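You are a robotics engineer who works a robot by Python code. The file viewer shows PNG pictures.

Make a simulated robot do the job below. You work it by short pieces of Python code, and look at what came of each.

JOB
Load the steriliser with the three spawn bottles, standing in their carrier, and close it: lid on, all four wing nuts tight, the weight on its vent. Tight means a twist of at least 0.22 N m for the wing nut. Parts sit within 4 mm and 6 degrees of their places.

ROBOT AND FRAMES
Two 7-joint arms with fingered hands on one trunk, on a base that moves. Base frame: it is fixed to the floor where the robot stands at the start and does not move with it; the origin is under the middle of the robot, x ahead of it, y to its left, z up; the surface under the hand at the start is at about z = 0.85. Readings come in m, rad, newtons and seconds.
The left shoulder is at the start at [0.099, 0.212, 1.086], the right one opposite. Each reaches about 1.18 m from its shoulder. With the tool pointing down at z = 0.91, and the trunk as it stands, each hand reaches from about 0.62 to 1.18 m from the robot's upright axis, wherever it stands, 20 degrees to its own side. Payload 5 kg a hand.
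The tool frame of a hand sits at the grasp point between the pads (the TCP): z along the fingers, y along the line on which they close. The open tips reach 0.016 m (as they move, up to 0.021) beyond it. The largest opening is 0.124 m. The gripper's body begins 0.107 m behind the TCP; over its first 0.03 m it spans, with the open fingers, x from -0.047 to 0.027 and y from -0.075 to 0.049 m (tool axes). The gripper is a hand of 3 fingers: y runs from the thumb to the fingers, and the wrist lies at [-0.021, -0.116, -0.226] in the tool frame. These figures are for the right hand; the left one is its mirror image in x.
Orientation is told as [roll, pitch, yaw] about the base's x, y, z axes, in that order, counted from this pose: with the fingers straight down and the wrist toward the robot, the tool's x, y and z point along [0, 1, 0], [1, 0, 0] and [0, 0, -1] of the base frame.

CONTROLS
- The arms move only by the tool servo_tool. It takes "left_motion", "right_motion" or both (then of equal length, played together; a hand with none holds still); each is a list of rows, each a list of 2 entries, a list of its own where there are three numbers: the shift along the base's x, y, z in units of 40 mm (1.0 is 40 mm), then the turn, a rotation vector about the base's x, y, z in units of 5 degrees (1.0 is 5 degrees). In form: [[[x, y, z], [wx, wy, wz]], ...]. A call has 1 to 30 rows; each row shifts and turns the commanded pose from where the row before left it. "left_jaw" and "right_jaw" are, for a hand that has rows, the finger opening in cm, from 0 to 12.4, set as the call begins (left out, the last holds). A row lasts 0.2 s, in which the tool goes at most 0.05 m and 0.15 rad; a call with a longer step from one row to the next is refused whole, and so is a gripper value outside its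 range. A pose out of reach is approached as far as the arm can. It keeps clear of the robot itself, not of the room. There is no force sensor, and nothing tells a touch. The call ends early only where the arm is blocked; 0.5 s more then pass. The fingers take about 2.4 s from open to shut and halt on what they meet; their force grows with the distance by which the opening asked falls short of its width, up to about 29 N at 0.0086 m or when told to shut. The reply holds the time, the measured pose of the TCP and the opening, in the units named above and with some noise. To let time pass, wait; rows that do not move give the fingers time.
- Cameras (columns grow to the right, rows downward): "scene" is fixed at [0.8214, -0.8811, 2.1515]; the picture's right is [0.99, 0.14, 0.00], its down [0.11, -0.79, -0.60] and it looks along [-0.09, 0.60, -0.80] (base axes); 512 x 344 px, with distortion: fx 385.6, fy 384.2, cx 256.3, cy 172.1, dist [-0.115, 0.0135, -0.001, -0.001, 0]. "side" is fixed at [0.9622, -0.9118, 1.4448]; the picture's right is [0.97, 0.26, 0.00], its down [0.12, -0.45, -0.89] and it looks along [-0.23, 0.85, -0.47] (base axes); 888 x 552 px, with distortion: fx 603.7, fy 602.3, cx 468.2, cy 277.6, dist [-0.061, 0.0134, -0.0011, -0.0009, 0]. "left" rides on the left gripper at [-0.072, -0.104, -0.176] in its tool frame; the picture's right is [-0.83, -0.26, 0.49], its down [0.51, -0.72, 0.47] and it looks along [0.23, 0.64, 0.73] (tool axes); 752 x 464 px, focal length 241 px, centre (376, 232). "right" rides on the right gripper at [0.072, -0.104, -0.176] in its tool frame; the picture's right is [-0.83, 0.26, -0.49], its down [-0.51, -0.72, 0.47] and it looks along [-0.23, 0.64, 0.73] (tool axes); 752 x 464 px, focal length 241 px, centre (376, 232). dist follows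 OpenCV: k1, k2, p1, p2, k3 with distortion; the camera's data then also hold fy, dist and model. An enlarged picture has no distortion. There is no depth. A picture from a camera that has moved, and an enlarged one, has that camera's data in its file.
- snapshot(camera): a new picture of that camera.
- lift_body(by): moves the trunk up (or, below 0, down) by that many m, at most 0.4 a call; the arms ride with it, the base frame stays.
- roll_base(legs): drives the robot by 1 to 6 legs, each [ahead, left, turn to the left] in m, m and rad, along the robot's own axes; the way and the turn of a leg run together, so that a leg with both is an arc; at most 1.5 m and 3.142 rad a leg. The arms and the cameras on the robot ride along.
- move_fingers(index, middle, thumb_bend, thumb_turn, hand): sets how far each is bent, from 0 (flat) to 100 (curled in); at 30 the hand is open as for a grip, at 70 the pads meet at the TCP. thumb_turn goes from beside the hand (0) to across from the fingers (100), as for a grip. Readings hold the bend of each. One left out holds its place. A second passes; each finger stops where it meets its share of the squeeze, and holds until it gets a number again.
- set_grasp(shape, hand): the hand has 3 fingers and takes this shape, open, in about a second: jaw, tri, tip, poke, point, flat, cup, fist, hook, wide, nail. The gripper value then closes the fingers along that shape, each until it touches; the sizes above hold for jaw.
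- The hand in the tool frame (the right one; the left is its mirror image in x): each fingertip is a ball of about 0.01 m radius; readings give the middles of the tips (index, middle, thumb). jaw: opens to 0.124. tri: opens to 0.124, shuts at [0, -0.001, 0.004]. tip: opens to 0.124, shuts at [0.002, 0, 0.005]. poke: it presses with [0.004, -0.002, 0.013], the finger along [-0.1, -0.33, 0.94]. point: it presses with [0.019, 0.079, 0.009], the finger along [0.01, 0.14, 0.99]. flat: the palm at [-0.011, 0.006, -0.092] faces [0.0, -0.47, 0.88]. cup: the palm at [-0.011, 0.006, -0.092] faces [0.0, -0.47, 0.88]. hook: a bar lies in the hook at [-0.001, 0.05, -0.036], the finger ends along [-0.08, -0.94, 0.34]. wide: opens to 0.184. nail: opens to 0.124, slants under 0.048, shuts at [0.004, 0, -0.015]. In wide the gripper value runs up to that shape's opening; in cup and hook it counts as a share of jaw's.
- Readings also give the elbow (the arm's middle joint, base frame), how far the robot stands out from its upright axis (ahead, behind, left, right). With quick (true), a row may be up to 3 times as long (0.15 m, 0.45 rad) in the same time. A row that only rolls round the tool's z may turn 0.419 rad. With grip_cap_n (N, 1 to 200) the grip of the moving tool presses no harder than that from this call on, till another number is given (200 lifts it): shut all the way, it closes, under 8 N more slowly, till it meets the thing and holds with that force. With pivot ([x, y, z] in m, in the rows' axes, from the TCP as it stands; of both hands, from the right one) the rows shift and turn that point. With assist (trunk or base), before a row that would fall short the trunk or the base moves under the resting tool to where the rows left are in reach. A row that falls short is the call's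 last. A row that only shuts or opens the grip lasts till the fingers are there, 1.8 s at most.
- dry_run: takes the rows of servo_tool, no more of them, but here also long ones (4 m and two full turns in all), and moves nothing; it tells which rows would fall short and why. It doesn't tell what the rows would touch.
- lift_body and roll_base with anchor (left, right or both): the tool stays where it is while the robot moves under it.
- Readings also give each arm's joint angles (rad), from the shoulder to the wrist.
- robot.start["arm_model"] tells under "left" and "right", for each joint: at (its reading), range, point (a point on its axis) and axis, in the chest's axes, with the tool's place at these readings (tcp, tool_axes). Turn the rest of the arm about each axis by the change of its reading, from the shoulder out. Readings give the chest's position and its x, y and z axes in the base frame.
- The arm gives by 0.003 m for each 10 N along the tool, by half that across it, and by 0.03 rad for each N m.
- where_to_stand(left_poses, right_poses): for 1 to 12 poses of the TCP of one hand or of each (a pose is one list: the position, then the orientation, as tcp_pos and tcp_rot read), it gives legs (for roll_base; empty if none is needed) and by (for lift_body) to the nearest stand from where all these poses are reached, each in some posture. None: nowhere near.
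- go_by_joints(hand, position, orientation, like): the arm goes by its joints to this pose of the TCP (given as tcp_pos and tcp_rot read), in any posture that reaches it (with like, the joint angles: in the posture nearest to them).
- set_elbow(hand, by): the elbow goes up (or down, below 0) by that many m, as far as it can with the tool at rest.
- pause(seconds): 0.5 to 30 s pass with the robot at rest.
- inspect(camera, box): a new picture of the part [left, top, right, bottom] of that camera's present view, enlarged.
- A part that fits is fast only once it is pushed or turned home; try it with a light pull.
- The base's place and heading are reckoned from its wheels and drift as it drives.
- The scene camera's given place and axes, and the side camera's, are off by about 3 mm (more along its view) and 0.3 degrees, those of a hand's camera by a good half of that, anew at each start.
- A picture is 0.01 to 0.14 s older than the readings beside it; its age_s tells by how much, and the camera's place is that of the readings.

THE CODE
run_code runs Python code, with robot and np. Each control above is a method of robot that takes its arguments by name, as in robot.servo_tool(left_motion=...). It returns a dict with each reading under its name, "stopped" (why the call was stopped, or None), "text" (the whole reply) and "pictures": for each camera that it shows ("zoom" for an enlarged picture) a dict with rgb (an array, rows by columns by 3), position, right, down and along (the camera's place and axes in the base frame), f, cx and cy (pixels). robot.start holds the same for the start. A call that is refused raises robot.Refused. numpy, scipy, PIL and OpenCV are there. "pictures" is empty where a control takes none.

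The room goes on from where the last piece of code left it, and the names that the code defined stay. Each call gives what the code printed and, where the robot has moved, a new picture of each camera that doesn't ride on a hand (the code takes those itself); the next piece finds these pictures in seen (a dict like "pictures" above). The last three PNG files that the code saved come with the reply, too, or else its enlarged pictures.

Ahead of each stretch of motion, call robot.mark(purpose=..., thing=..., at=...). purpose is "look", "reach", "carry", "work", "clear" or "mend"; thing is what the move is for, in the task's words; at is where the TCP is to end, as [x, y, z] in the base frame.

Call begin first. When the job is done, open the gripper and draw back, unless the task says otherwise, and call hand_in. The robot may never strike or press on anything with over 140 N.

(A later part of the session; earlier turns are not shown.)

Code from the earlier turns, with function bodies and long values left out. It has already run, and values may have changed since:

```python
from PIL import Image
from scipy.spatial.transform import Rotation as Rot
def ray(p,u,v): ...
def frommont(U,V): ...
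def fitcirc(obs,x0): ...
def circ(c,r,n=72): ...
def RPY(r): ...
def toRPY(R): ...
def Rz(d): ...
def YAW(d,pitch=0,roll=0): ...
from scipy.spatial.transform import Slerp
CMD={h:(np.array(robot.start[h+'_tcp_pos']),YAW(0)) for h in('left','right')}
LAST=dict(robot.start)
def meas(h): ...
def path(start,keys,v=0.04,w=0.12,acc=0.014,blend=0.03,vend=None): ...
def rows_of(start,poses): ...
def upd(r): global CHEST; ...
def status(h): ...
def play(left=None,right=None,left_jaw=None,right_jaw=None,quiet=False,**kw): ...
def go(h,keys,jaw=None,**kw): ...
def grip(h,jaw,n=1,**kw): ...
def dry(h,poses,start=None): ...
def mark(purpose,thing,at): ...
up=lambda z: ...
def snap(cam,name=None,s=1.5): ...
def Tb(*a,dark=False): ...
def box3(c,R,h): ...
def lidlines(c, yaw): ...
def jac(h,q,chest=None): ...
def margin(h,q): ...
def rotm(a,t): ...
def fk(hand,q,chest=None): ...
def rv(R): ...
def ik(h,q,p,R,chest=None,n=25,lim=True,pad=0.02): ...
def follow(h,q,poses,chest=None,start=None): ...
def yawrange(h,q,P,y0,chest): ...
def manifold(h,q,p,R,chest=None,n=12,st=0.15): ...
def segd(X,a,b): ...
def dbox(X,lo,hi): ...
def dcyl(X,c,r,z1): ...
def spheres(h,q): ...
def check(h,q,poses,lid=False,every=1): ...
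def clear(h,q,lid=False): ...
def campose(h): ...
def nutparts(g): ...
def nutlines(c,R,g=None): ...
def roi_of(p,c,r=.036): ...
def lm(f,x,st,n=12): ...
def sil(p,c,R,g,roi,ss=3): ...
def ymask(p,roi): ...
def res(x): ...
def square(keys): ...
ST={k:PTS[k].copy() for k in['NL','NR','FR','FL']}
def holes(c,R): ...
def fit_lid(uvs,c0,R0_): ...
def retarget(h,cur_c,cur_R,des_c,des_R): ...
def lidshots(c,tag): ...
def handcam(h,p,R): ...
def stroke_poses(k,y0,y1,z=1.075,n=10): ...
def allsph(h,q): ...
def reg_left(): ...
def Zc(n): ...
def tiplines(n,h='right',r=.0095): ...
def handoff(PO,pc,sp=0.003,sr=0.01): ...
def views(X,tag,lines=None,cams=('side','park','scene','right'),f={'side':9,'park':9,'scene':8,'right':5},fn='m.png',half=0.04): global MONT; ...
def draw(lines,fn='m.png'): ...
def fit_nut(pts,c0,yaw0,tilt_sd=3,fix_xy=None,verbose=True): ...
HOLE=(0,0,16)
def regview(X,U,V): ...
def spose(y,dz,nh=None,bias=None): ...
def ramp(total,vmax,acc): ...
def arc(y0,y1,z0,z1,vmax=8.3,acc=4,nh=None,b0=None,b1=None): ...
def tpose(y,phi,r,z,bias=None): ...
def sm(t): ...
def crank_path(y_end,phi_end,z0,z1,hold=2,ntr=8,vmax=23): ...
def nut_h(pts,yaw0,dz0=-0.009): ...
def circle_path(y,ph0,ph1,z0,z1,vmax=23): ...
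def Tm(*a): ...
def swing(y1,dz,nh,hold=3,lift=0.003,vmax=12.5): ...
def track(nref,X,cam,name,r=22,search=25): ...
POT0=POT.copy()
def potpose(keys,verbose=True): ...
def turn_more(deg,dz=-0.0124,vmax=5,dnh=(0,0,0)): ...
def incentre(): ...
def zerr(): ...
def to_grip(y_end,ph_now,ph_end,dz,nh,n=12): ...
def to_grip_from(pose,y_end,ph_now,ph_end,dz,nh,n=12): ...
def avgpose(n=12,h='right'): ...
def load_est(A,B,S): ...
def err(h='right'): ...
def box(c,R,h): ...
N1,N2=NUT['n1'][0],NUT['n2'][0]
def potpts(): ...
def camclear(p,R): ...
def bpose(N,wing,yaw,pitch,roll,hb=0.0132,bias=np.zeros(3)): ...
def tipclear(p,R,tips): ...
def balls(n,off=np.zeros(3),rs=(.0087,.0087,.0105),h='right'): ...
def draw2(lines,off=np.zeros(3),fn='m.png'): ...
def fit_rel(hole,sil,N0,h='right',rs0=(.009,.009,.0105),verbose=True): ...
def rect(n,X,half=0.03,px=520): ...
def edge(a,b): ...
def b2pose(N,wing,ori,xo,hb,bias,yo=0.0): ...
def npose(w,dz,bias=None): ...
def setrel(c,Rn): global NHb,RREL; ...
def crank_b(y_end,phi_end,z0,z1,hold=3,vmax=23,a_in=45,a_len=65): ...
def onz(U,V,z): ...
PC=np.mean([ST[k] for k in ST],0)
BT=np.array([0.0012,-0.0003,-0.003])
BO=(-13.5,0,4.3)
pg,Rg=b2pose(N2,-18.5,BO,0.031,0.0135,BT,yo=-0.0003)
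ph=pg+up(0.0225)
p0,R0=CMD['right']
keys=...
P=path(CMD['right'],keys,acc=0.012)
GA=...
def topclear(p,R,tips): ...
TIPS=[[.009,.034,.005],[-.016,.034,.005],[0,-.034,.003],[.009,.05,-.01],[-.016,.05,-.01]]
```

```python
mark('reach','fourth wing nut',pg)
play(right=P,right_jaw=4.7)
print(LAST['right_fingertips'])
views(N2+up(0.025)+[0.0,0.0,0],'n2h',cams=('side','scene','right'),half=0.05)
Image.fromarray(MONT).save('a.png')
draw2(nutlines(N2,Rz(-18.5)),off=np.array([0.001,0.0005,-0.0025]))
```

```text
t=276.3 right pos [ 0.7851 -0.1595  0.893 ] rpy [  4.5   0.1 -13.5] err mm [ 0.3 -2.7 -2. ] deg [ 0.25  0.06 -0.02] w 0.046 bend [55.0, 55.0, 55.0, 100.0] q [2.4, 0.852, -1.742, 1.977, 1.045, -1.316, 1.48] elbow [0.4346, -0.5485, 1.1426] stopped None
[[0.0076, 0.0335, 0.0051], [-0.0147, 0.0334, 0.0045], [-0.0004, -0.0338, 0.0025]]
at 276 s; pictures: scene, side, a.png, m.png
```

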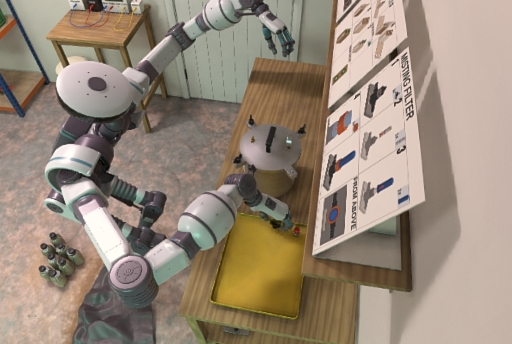

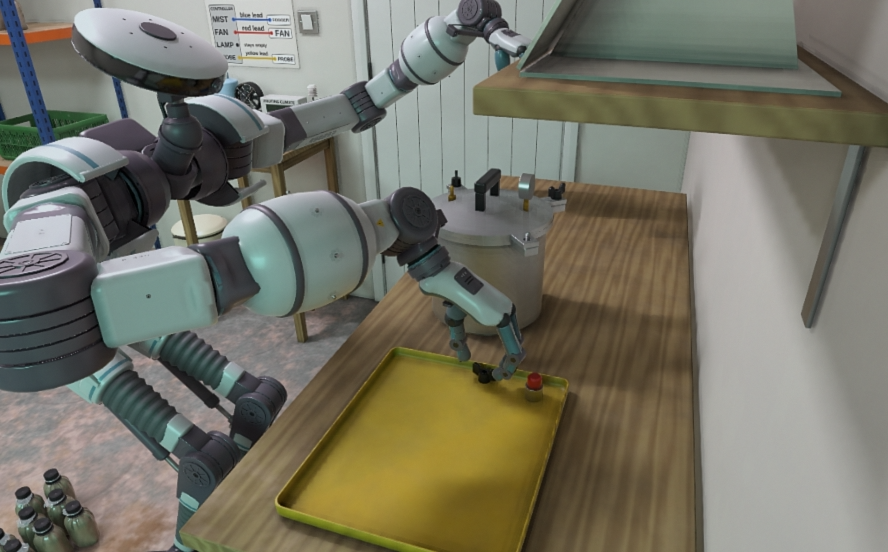

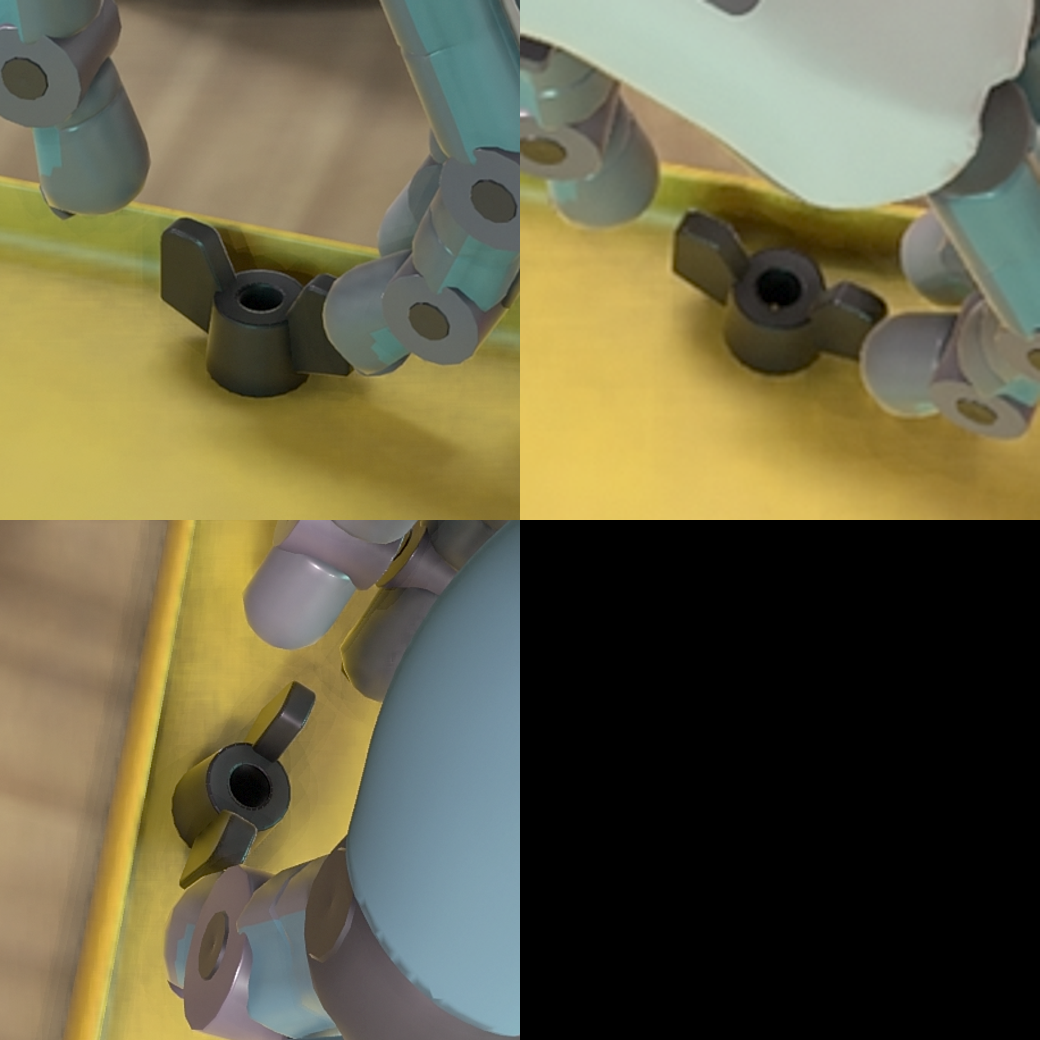

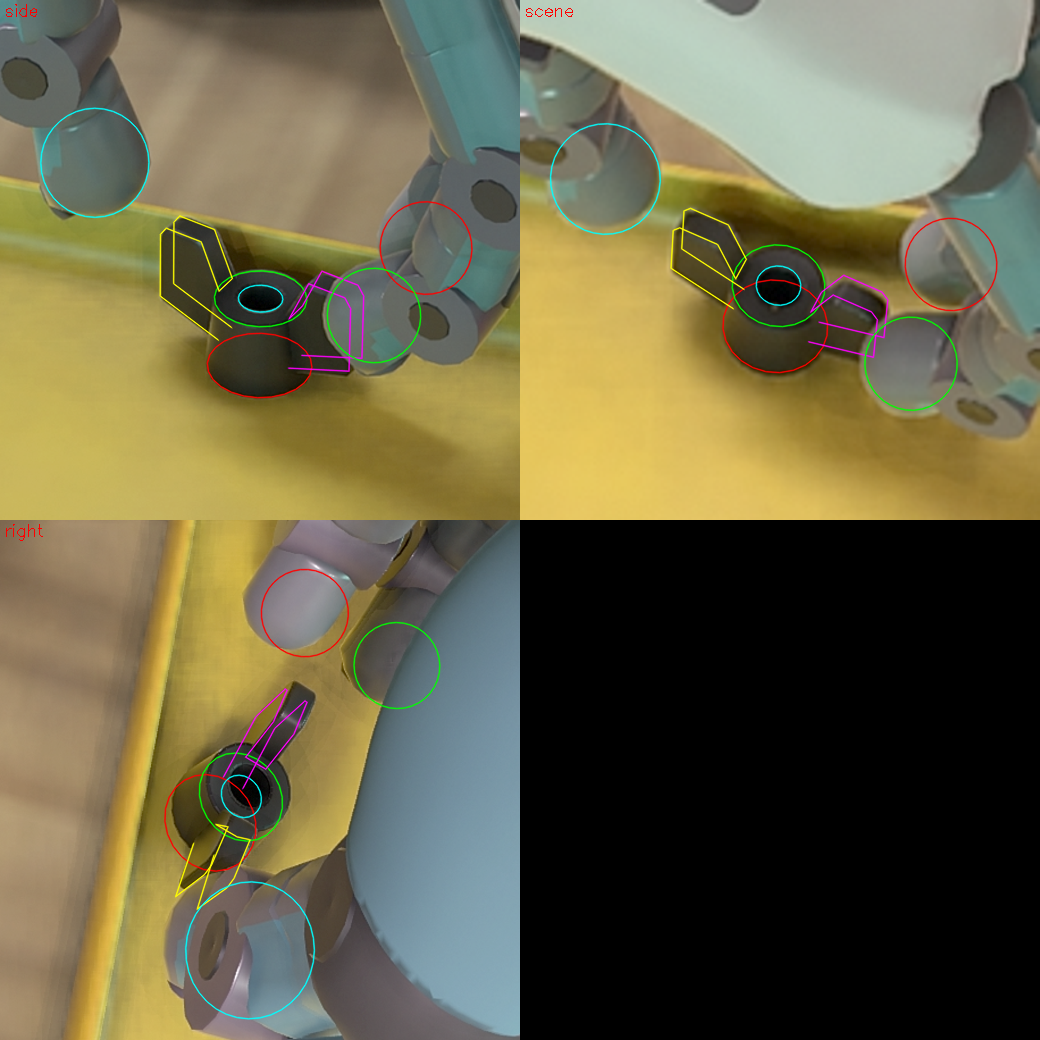

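```python
LAST['right_fingertips']=[[0.0085,0.0335,0.005],[-0.0157,0.0334,0.005],[0.0,-0.034,0.0028]]
N2f,off=fit_rel([(260,297),(778,287),(250,787)],
 [(1,[(324,313),(327,335),(331,290),(345,273)]),(0,[(378,250),(382,225)]),(2,[(151,162),(145,188),(125,207),(100,214)]),
  (1,[(860,365),(864,340),(880,320),(867,392),(885,410)]),(0,[(901,258),(906,233),(907,282),(925,299),(950,306)]),(2,[(659,178),(652,203),(632,221),(605,228)]),
  (0,[(244,600),(249,622),(268,642),(292,649),(315,643)]),(1,[(342,650),(346,672),(360,691),(380,700)])],N2,rs0=(.0097,.0097,.0103))
p,R=meas('right')
TT=[(Rz(18.5)@(p+off+R@np.array(t)-N2f)*1000).round(1) for t in LAST['right_fingertips']]; print(TT,N2f,p+off+R@np.array(LAST['right_fingertips'][2]))
```

```text
nut d [ 0.02 -0.47  0.41] hand true-read [ 1.27  1.68 -2.83] cam rot [ 0.15 -0.2   0.78] dr 0.1 rel [ 1.25  2.15 -3.24] sd [0.17 0.24 0.32] maxres 1.3
[array([30.9, 11.4, 34.6]), array([ 32.8, -12.6,  32.7]), array([-35.6,  -3.1,  36.2])] [ 0.7881 -0.1581  0.8512] [ 0.7534 -0.1497  0.8874]
at 276 s; pictures: none, as the robot has not moved
```

```python
p0,R0=CMD['right']; pg=p0+Rz(-18.5)@[-0.0005,0.0,0]+up(-0.0212)
go('right',[(pg,R0,0.008)],acc=0.004)
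print(LAST['right_fingertips'])
views(N2+up(0.015),'n2j',cams=('side','scene','right'),half=0.05)
draw2(nutlines(N2f,Rz(-18.5)),off)
p,R=meas('right'); print([(Rz(18.5)@(p+off+R@np.array(t)-N2f)*1000).round(1) for t in [[0.0085,0.0335,0.005],[-0.0157,0.0334,0.005],[0.0,-0.034,0.0028]]])
```

```text
t=277.4 right pos [ 0.7859 -0.158   0.8704] rpy [  4.5   0.1 -13.4] err mm [ 1.6 -1.4 -3.4] deg [0.25 0.06 0.09] w 0.046 bend [55.0, 55.0, 55.0, 100.0] q [2.367, 0.852, -1.749, 1.981, 1.011, -1.302, 1.496] elbow [0.4374, -0.5481, 1.1336] stopped None
[[0.0076, 0.0335, 0.0051], [-0.0147, 0.0334, 0.0045], [-0.0004, -0.0338, 0.0025]]
[array([31.1, 13.2, 12. ]), array([ 33.1, -10.9,  10.1]), array([-35.4,  -1.4,  13.6])]
at 277 s; pictures: scene, side, m.png
```

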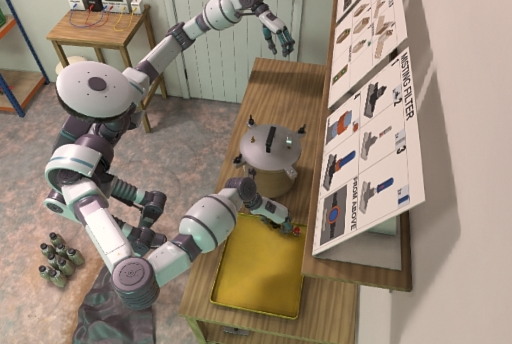

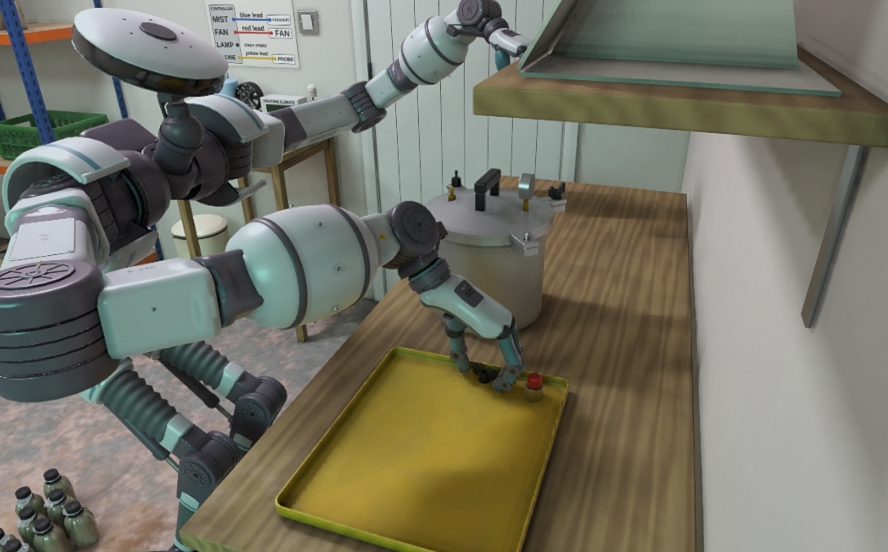

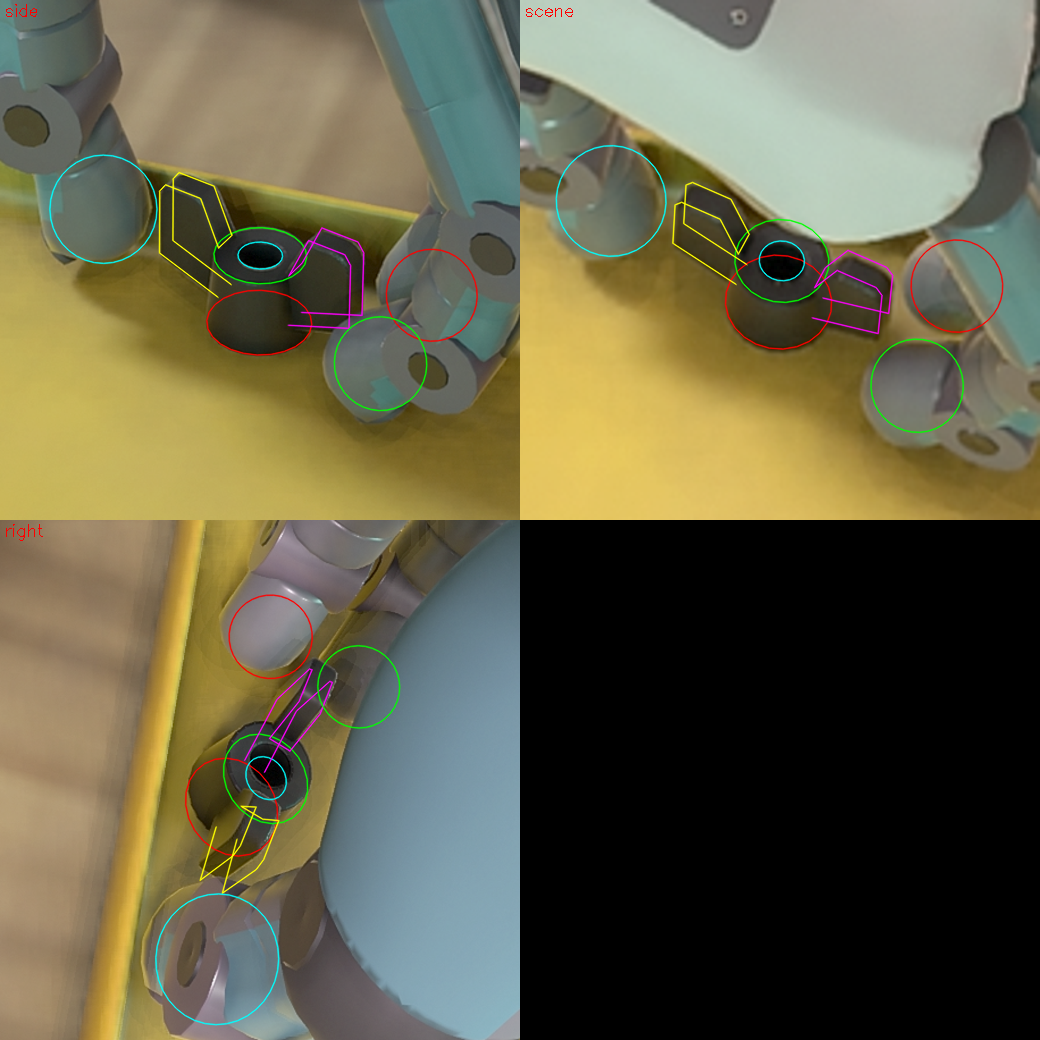

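```python
grip('right',0,n=3,grip_cap_n=12)
print(LAST['right_fingertips'])
views(N2+up(0.015),'n2k',cams=('side','scene','right'),half=0.04)
```

```text
t=278.9 right pos [ 0.7857 -0.1579  0.8707] rpy [  4.5   0.1 -13.5] err mm [ 1.4 -1.3 -3.1] deg [ 0.25  0.06 -0.02] w 0.0215 bend [66.0, 67.0, 57.0, 100.0] q [2.367, 0.852, -1.747, 1.981, 1.011, -1.302, 1.496] elbow [0.4374, -0.5481, 1.1336] stopped None
[[0.0091, 0.0155, 0.0048], [-0.0161, 0.0139, 0.0054], [0.0001, -0.0316, 0.0052]]
at 279 s; pictures: scene, side, m.png
```

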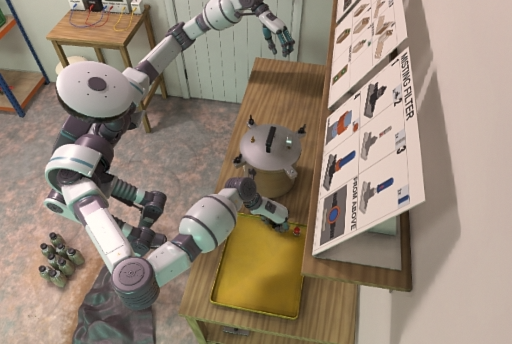

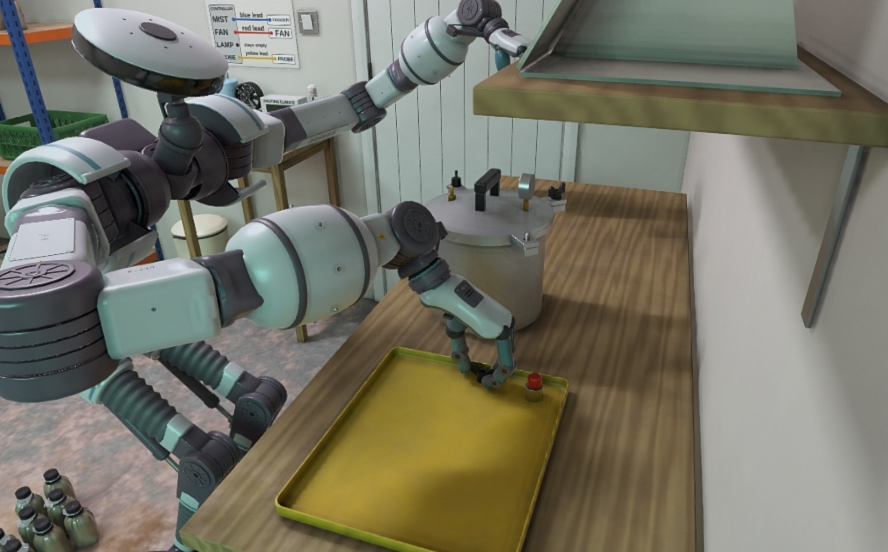

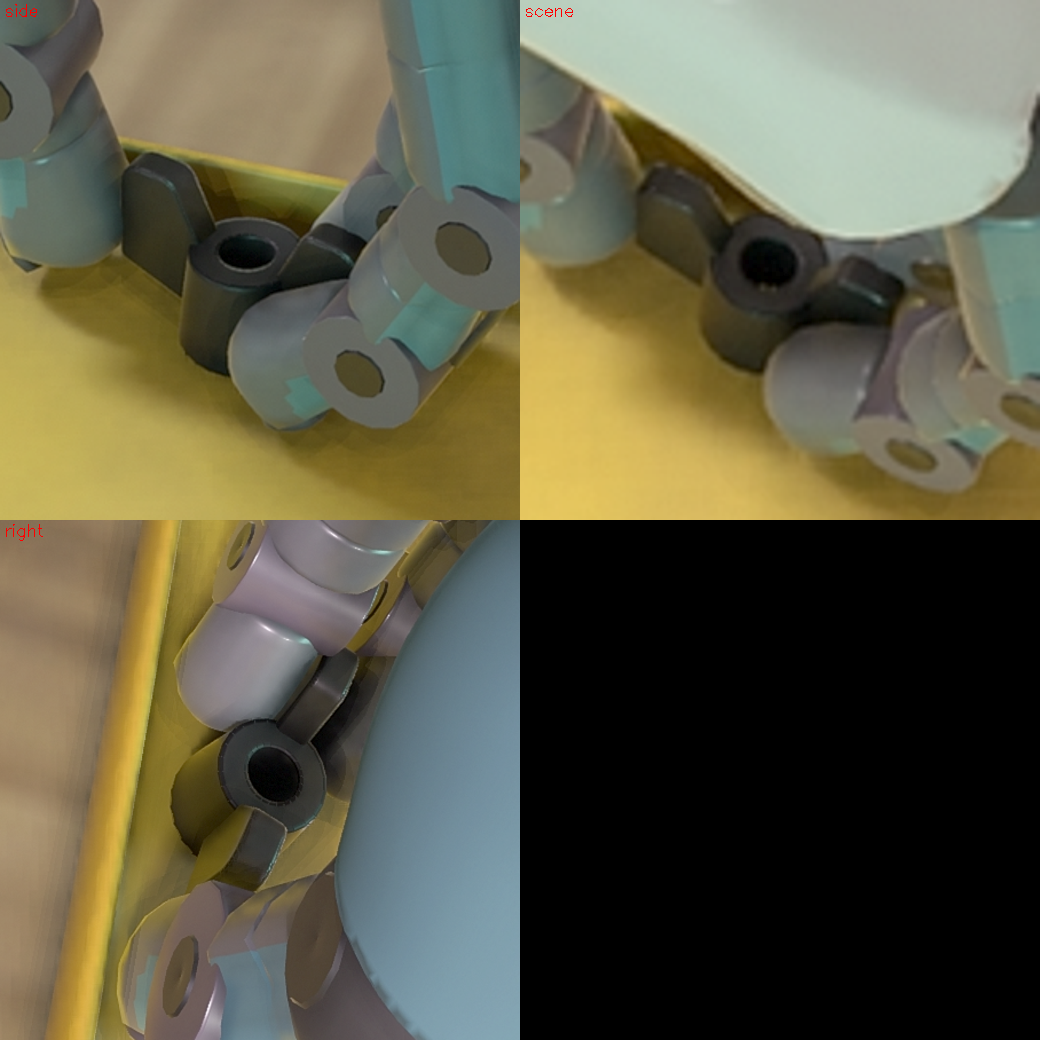

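```python
c,Rn,y=fit_nut([(HOLE,247,251),(HOLE,769,263),('top',189,255),('top',245,288),('top',245,218),('top',712,265),('top',827,262),('top',765,313),('foot',181,342),('foot',197,363),('foot',225,375),('foot',701,322),('foot',718,355),('foot',755,373),((-20.3,0,26),142,159),((-20.3,0,26),655,170)],N2f,-19,tilt_sd=5)
BTn=np.array([0.0016,-0.001,-0.0048])  # true minus commanded, from the hover fit
p,R=CMD['right']; NHb=R.T@(c-p-BTn); RREL=R.T@Rn; print(NHb*1000,RREL[:,2],RREL[:,0])
draw(nutlines(c,Rn),'a.png')
S_=ST['FR'].copy(); BIAS=np.array([0.002,-0.001,-0.002])
ph,Rh=npose(56,0.011); p0,R0=CMD['right']
keys=[(p0+[0,-0.003,0.035],R0,0.02,0.02),(np.array([0.795,-0.15,1.03]),npose(10,0)[1],0.042,0.04),(np.array([0.81,-0.10,1.125]),npose(45,0)[1],0.04,0.03),(ph+up(0.022),Rh,0.028,0.015),(ph,Rh,0.012)]
P=path(CMD['right'],keys,acc=0.011); print(len(P),ph,np.degrees(toRPY(Rh)))
qs=check('right',np.array(LAST['right_joint angles']),P+[npose(w,-0.009) for w in(56,45,30,8)],lid=False)
print([float(round(camclear(*x),3)) for x in P])
TP=list(LAST['right_fingertips'])+[NHb-[0,0,.01],[.01,.035,-.008],[-.016,.035,-.008],[.01,.045,-.04]]
print([float(round(min(tipclear(*x,TP),topclear(*x,TP)),3)) for x in P])
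```

```text
foot [ 0.7866 -0.1591  0.8515] tilt [-1.2 -1.1] yaw -22.0 maxres mm 0.49
[-2.5826  1.014  17.4011] [ 0.091  -0.024  -0.9956] [-0.1451  0.9887 -0.0371]
18 [ 0.8252 -0.0391  1.0941] [ 5.2232  1.3745 64.5019]
right ik err 0.0002 margin 0.38 {'shelf': 0.017, 'table': 0.165, 'pot': -0.03} qend [ 2.5866  0.6346 -1.6451  1.6548  1.5162 -1.1885  0.8225] elbow [ 0.4771 -0.4661  1.2327]
[0.022, 0.032, 0.047, 0.068, 0.096, 0.121, 0.146, 0.168, 0.186, 0.204, 0.222, 0.241, 0.251, 0.251, 0.246, 0.239, 0.228, 0.221]
[0.097, 0.099, 0.1, 0.097, 0.08, 0.069, 0.061, 0.051, 0.04, 0.038, 0.044, 0.053, 0.058, 0.053, 0.049, 0.043, 0.032, 0.025]
at 279 s; pictures: a.png
```

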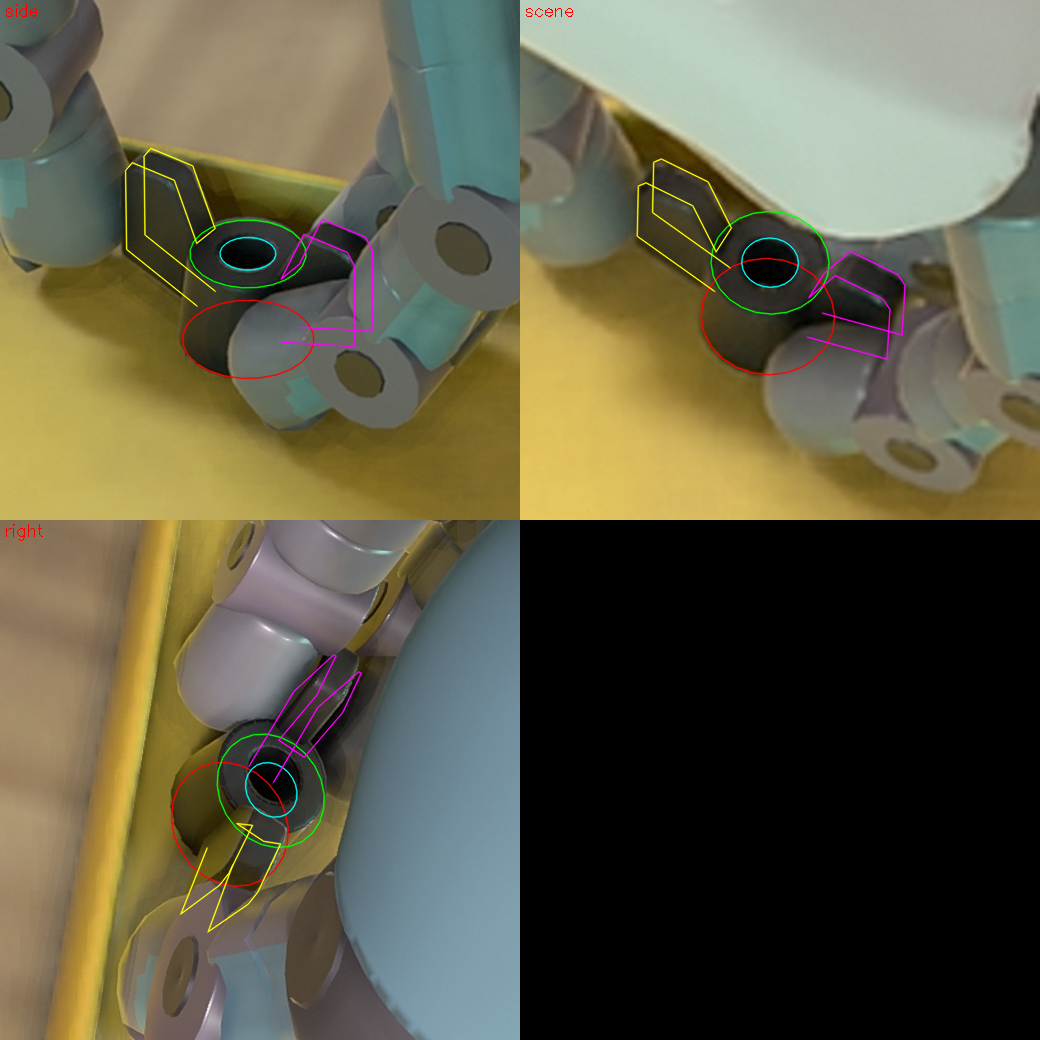

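```python
W0=42
ph,Rh=npose(W0,0.011)
keys=[(p0+[0,-0.003,0.035],R0,0.02,0.02),(np.array([0.795,-0.15,1.03]),npose(5,0)[1],0.042,0.04),(np.array([0.81,-0.10,1.122]),npose(32,0)[1],0.04,0.03),(ph+up(0.02),Rh,0.028,0.015),(ph,Rh,0.012)]
P=path(CMD['right'],keys,acc=0.011); print(len(P),ph,np.degrees(toRPY(Rh)))
qs=check('right',np.array(LAST['right_joint angles']),P+[npose(w,-0.009) for w in(W0,30,15,-5)],lid=False)
sh=min(clear('right',q)['shelf'] for q in qs); print(sh)
if sh>0.028:
    mark('carry','fourth wing nut',npose(W0,-0.009)[0])
    play(right=P)
    print(LAST['right_fingertips'])
    views(S_+up(0.012),'FRh')
    Image.fromarray(MONT).save('a.png'); draw(nutlines(S_+up(0.011),Rz(W0))+[circ(S_,.003,16)])
```

```text
16 [ 0.8252 -0.0388  1.0941] [ 5.2232  1.3745 50.5019]
right ik err 0.0002 margin 0.359 {'shelf': 0.045, 'table': 0.165, 'pot': -0.03} qend [ 2.6077  0.609  -1.6636  1.6821  1.4188 -1.2816  1.0938] elbow [ 0.4799 -0.4557  1.2425]
0.045
t=282.6 right pos [ 0.8259 -0.0394  1.0914] rpy [ 5.1  1.5 50.3] err mm [ 0.7 -0.6 -2.7] deg [-0.21  0.01 -0.19] w 0.0161 bend [66.0, 69.0, 59.0, 100.0] q [2.436, 0.614, -1.438, 1.475, 1.808, -1.234, 0.049] elbow [0.4982, -0.4585, 1.191] stopped None
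[[0.0091, 0.0155, 0.0048], [-0.0153, 0.0112, 0.0048], [0.0, -0.0292, 0.0034]]
at 283 s; pictures: scene, side, a.png, m.png
```

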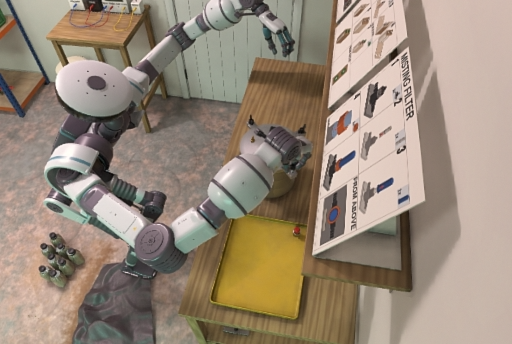

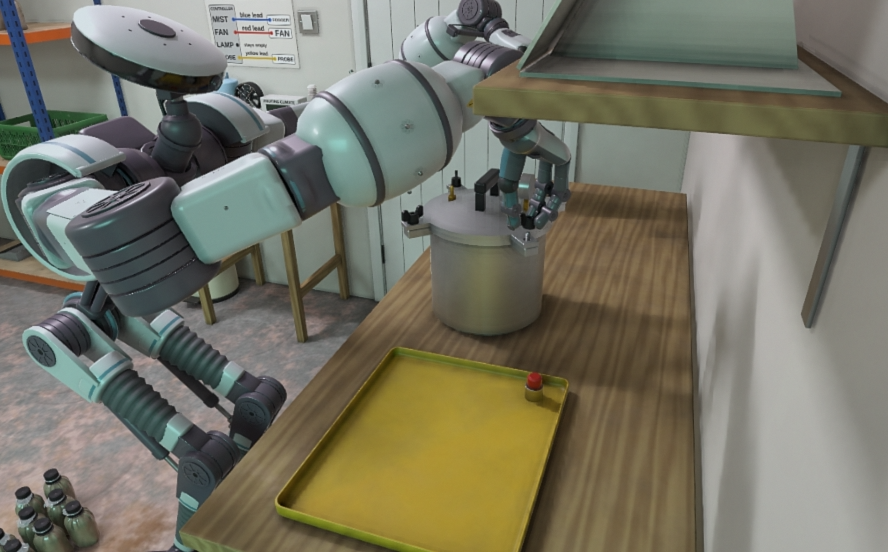

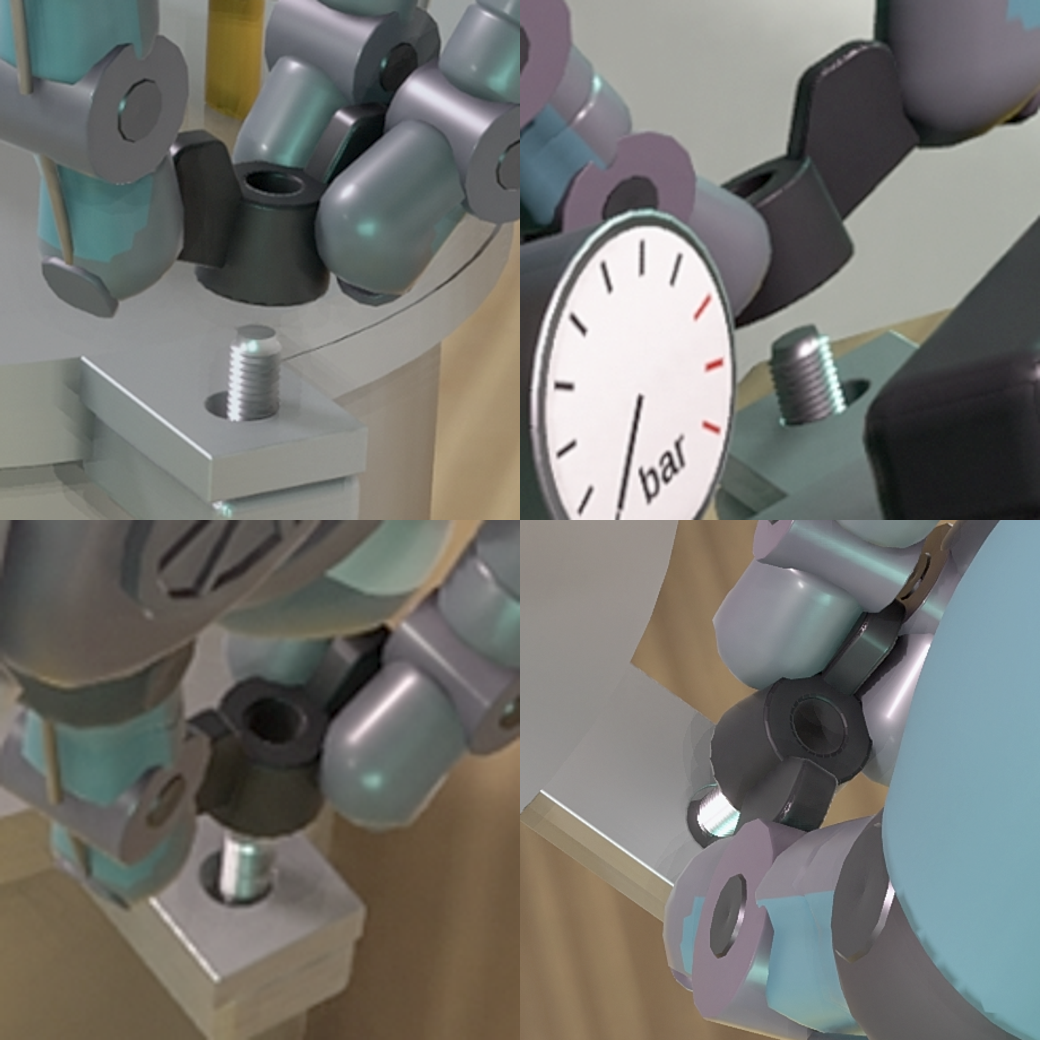

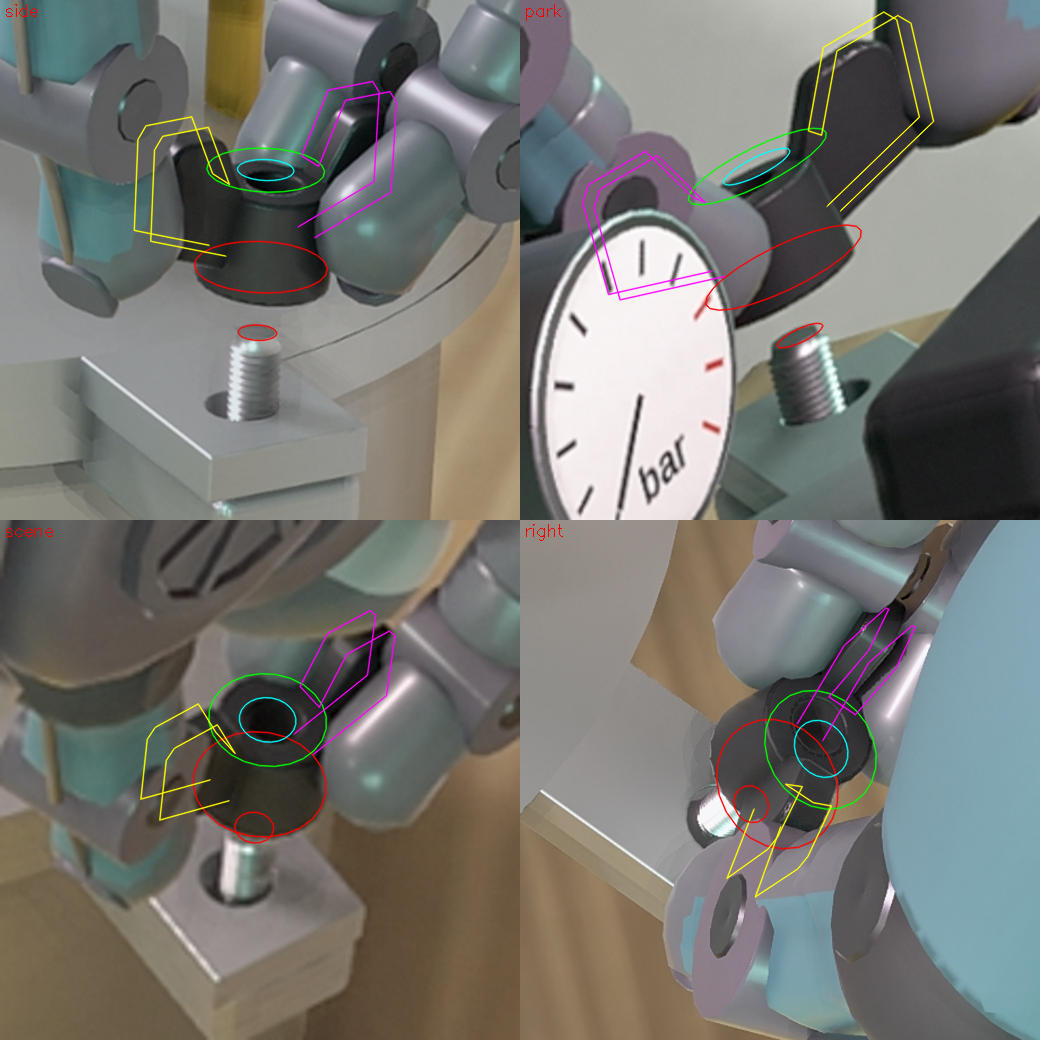

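```python
regview(S_,256,331); regview(S_,796,336)
base=[(HOLE,274,183),(HOLE,275,720),(HOLE,754,186),('top',275,205),('top',270,162),('top',275,768),('top',270,678),('top',809,160),('foot',195,275),('foot',205,290),('foot',230,301),('foot',265,305),('foot',300,302),('foot',322,293),('foot',329,280),
 ('foot',222,827),('foot',260,838),('foot',295,830),('foot',318,805),('foot',854,250),('foot',835,275),('foot',790,305),('foot',745,325),((-20.3,0,26),868,42)]
c,Rn,y=fit_nut(base,S_+up(.009),W0,tilt_sd=8)
for it in range(2):
    regview(c+Rn@[0,0,.016],818,724)
    c,Rn,y=fit_nut(base+[(HOLE,818,724),('foot',711,757),('foot',718,727),('foot',740,703),('top',765,715),('top',871,745),('top',800,679),((-12.2,0,26),820,766)],c,W0,tilt_sd=8)
print((c-S_)*1000)
draw(nutlines(c,Rn)+[circ(S_,.003,16)])
```

```text
foot [ 0.8283 -0.038   1.072 ] tilt [1.8 3.7] yaw 46.7 maxres mm 0.98
foot [ 0.8283 -0.0386  1.072 ] tilt [0.3 4. ] yaw 40.7 maxres mm 1.52
foot [ 0.8284 -0.0388  1.0721] tilt [0.1 3.9] yaw 41.1 maxres mm 1.58
[0.0596 1.181  8.5112]
at 283 s; pictures: m.png
```

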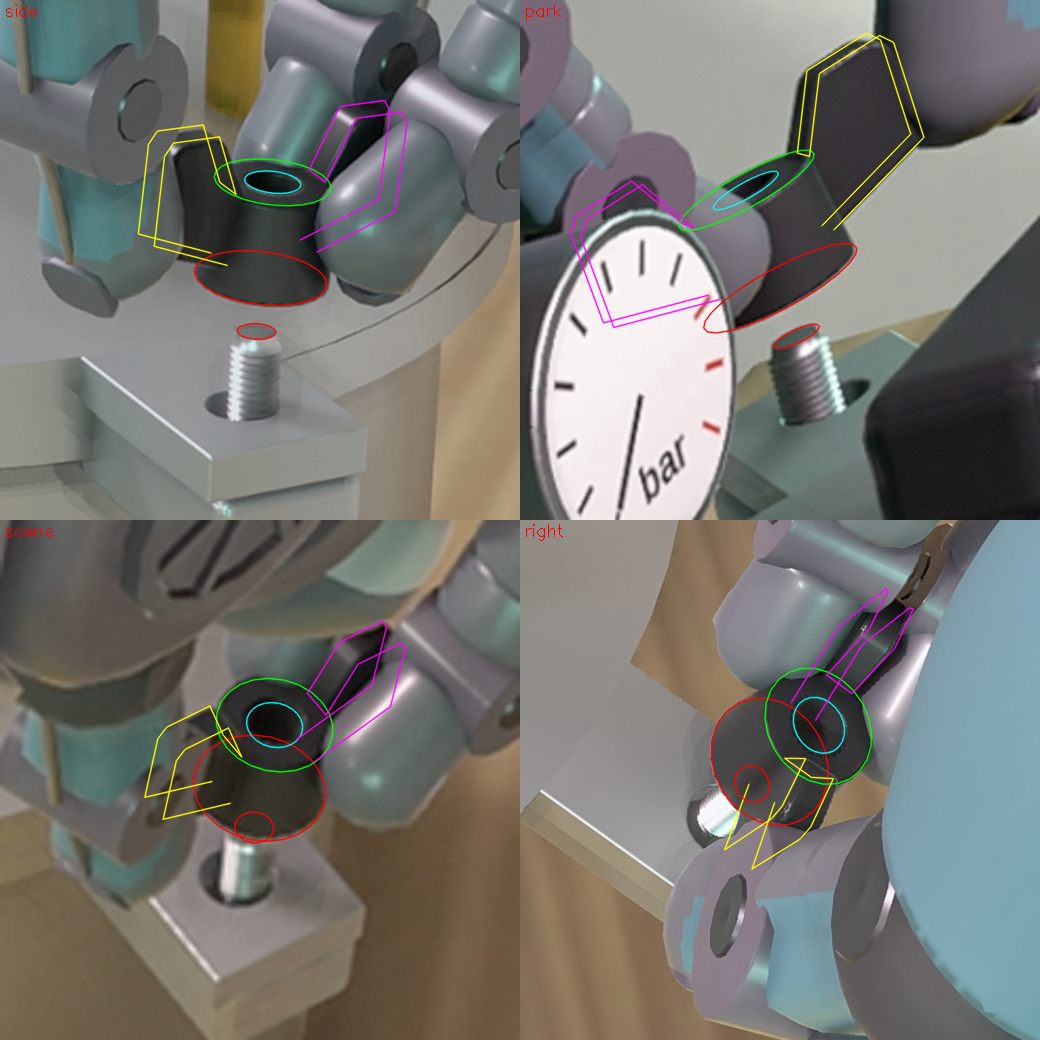

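```python
Rn=Rot.from_rotvec(np.radians([-0.4,3.8,0])).as_matrix()@Rz(41); c=S_+np.array([0.05,1.5,8.5])/1000
setrel(c,Rn); W0=41
pa,Ra=npose(W0,0.0035); print(np.degrees(toRPY(Ra)),(pa-CMD['right'][0])*1000)
p0,R0=CMD['right']; sl=Slerp([0,1],Rot.from_matrix([R0,Ra]))
play(right=[(p0+(pa-p0)*np.array([a,a,b]),sl(a).as_matrix()) for a,b in((.35,.2),(.8,.6),(1,1))])
print(LAST['right_fingertips'])
views(S_+up(0.008),'FRi',half=0.032)
Image.fromarray(MONT).save('a.png'); draw(nutlines(S_+up(0.0035),Rz(W0))+[circ(S_,.003,16),circ(S_+up(-.008),.004,16)])
```

```text
NHb [-1.8958  2.2629 19.9449] axis [ 0.044  0.024 -0.999]
[ 2.5457 -1.3517 50.5014] [-1.3781 -1.6398 -5.1327]
t=283.5 right pos [ 0.8247 -0.0416  1.0883] rpy [ 2.5 -1.3 50.5] err mm [ 0.9 -1.2 -0.7] deg [-0.04  0.    0.03] w 0.0164 bend [66.0, 69.0, 58.0, 100.0] q [2.428, 0.648, -1.436, 1.541, 1.754, -1.176, 0.061] elbow [0.4905, -0.4709, 1.1839] stopped None
[[0.009, 0.0137, 0.0051], [-0.0161, 0.0107, 0.0046], [0.0006, -0.028, 0.0033]]
at 284 s; pictures: scene, side, a.png, m.png
```

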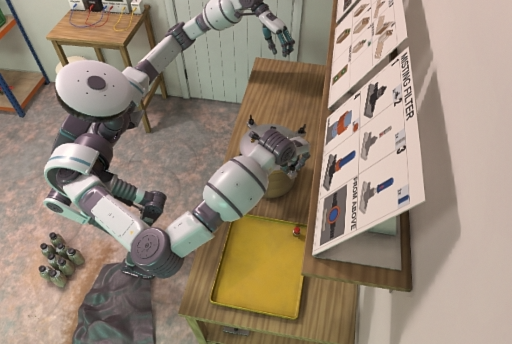

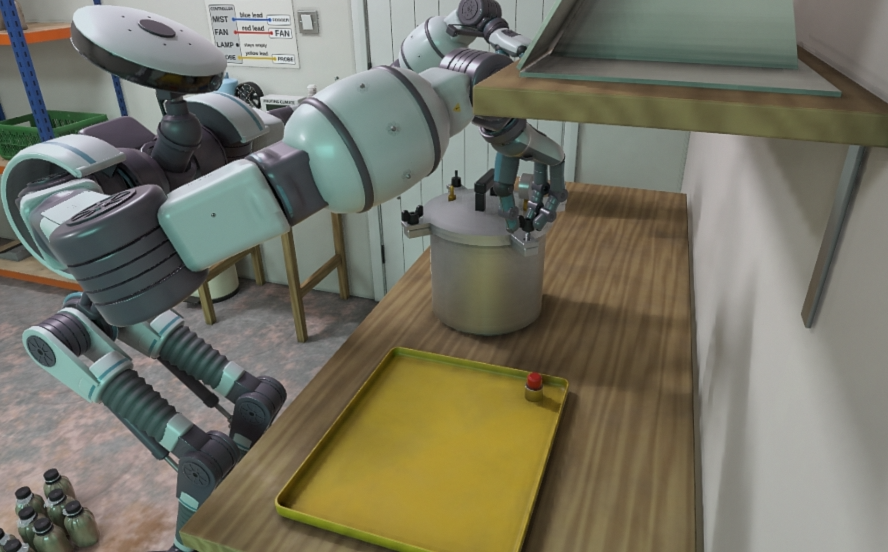

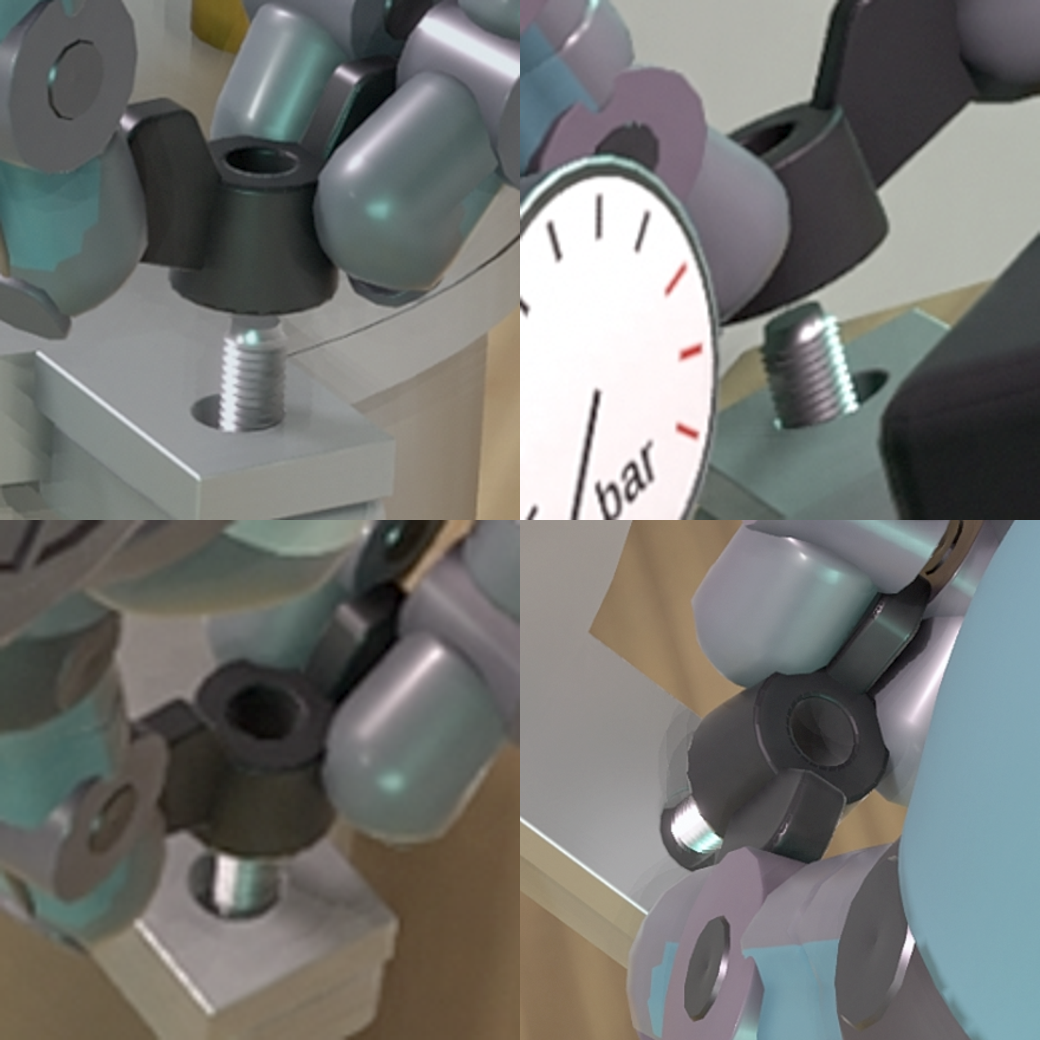

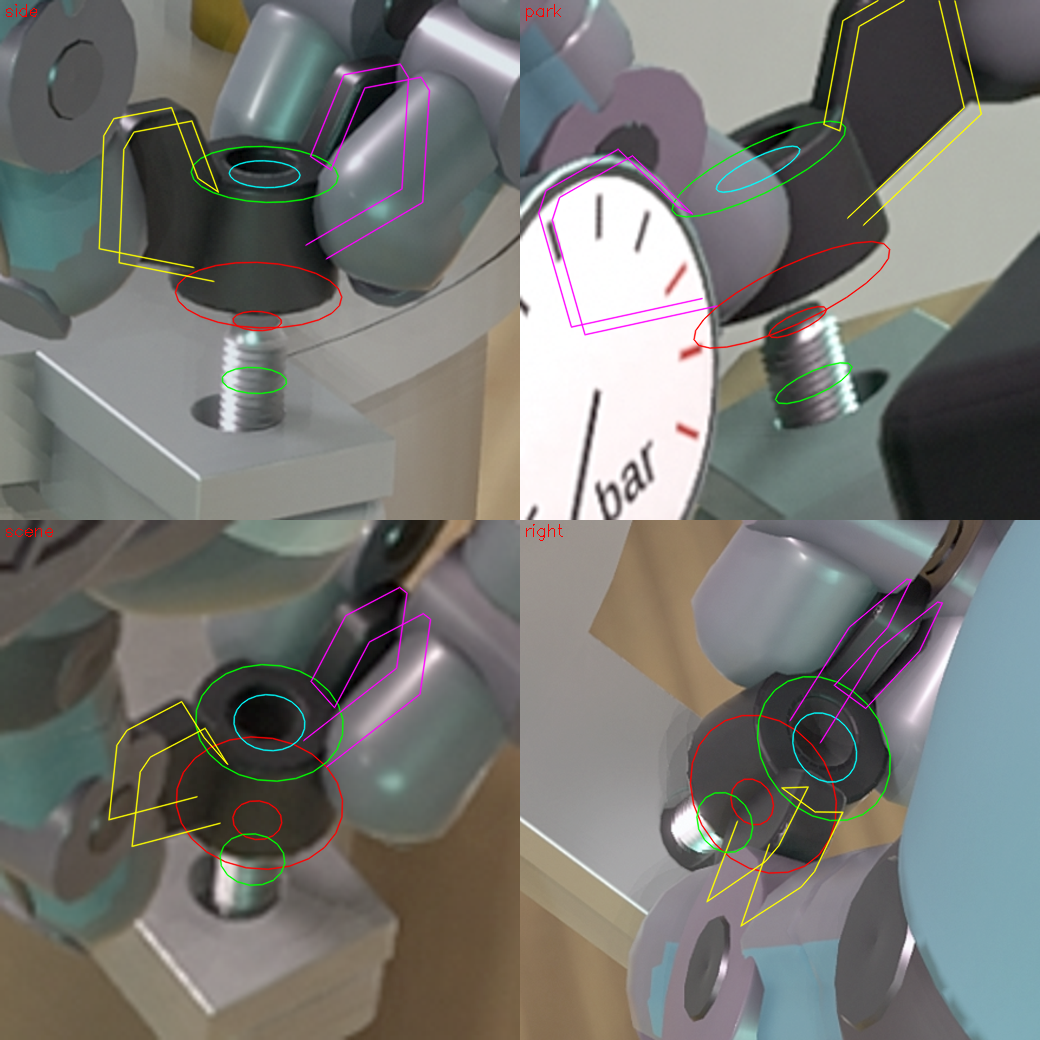

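```python
setrel(S_+np.array([-0.3,0,5.2])/1000,Rz(W0)); E0=err()
play(right=[npose(W0,z) for z in(0.0035,0.001,-0.0015,-0.004,-0.005)])
print('dz err',(err()[0]-E0[0])*1000,LAST['right_fingertips'])
views(S_+up(0.002),'FRj',half=0.032,lines=nutlines(S_+up(-0.005),Rz(W0)))
```

```text
NHb [-1.5889  2.1122 18.2528] axis [ 0.044  0.024 -0.999]
t=284.9 right pos [ 0.8251 -0.0422  1.0765] rpy [ 2.5 -1.3 50.6] err mm [ 1.  -1.8 -2.3] deg [-0.08 -0.04  0.09] w 0.0164 bend [66.0, 69.0, 59.0, 100.0] q [2.438, 0.656, -1.471, 1.552, 1.765, -1.147, 0.059] elbow [0.4877, -0.4764, 1.1839] stopped None
dz err [ 0.1 -0.6 -1.6] [[0.008, 0.0154, 0.005], [-0.0161, 0.0107, 0.0046], [-0.0003, -0.0288, 0.0042]]
at 285 s; pictures: scene, side, m.png
```

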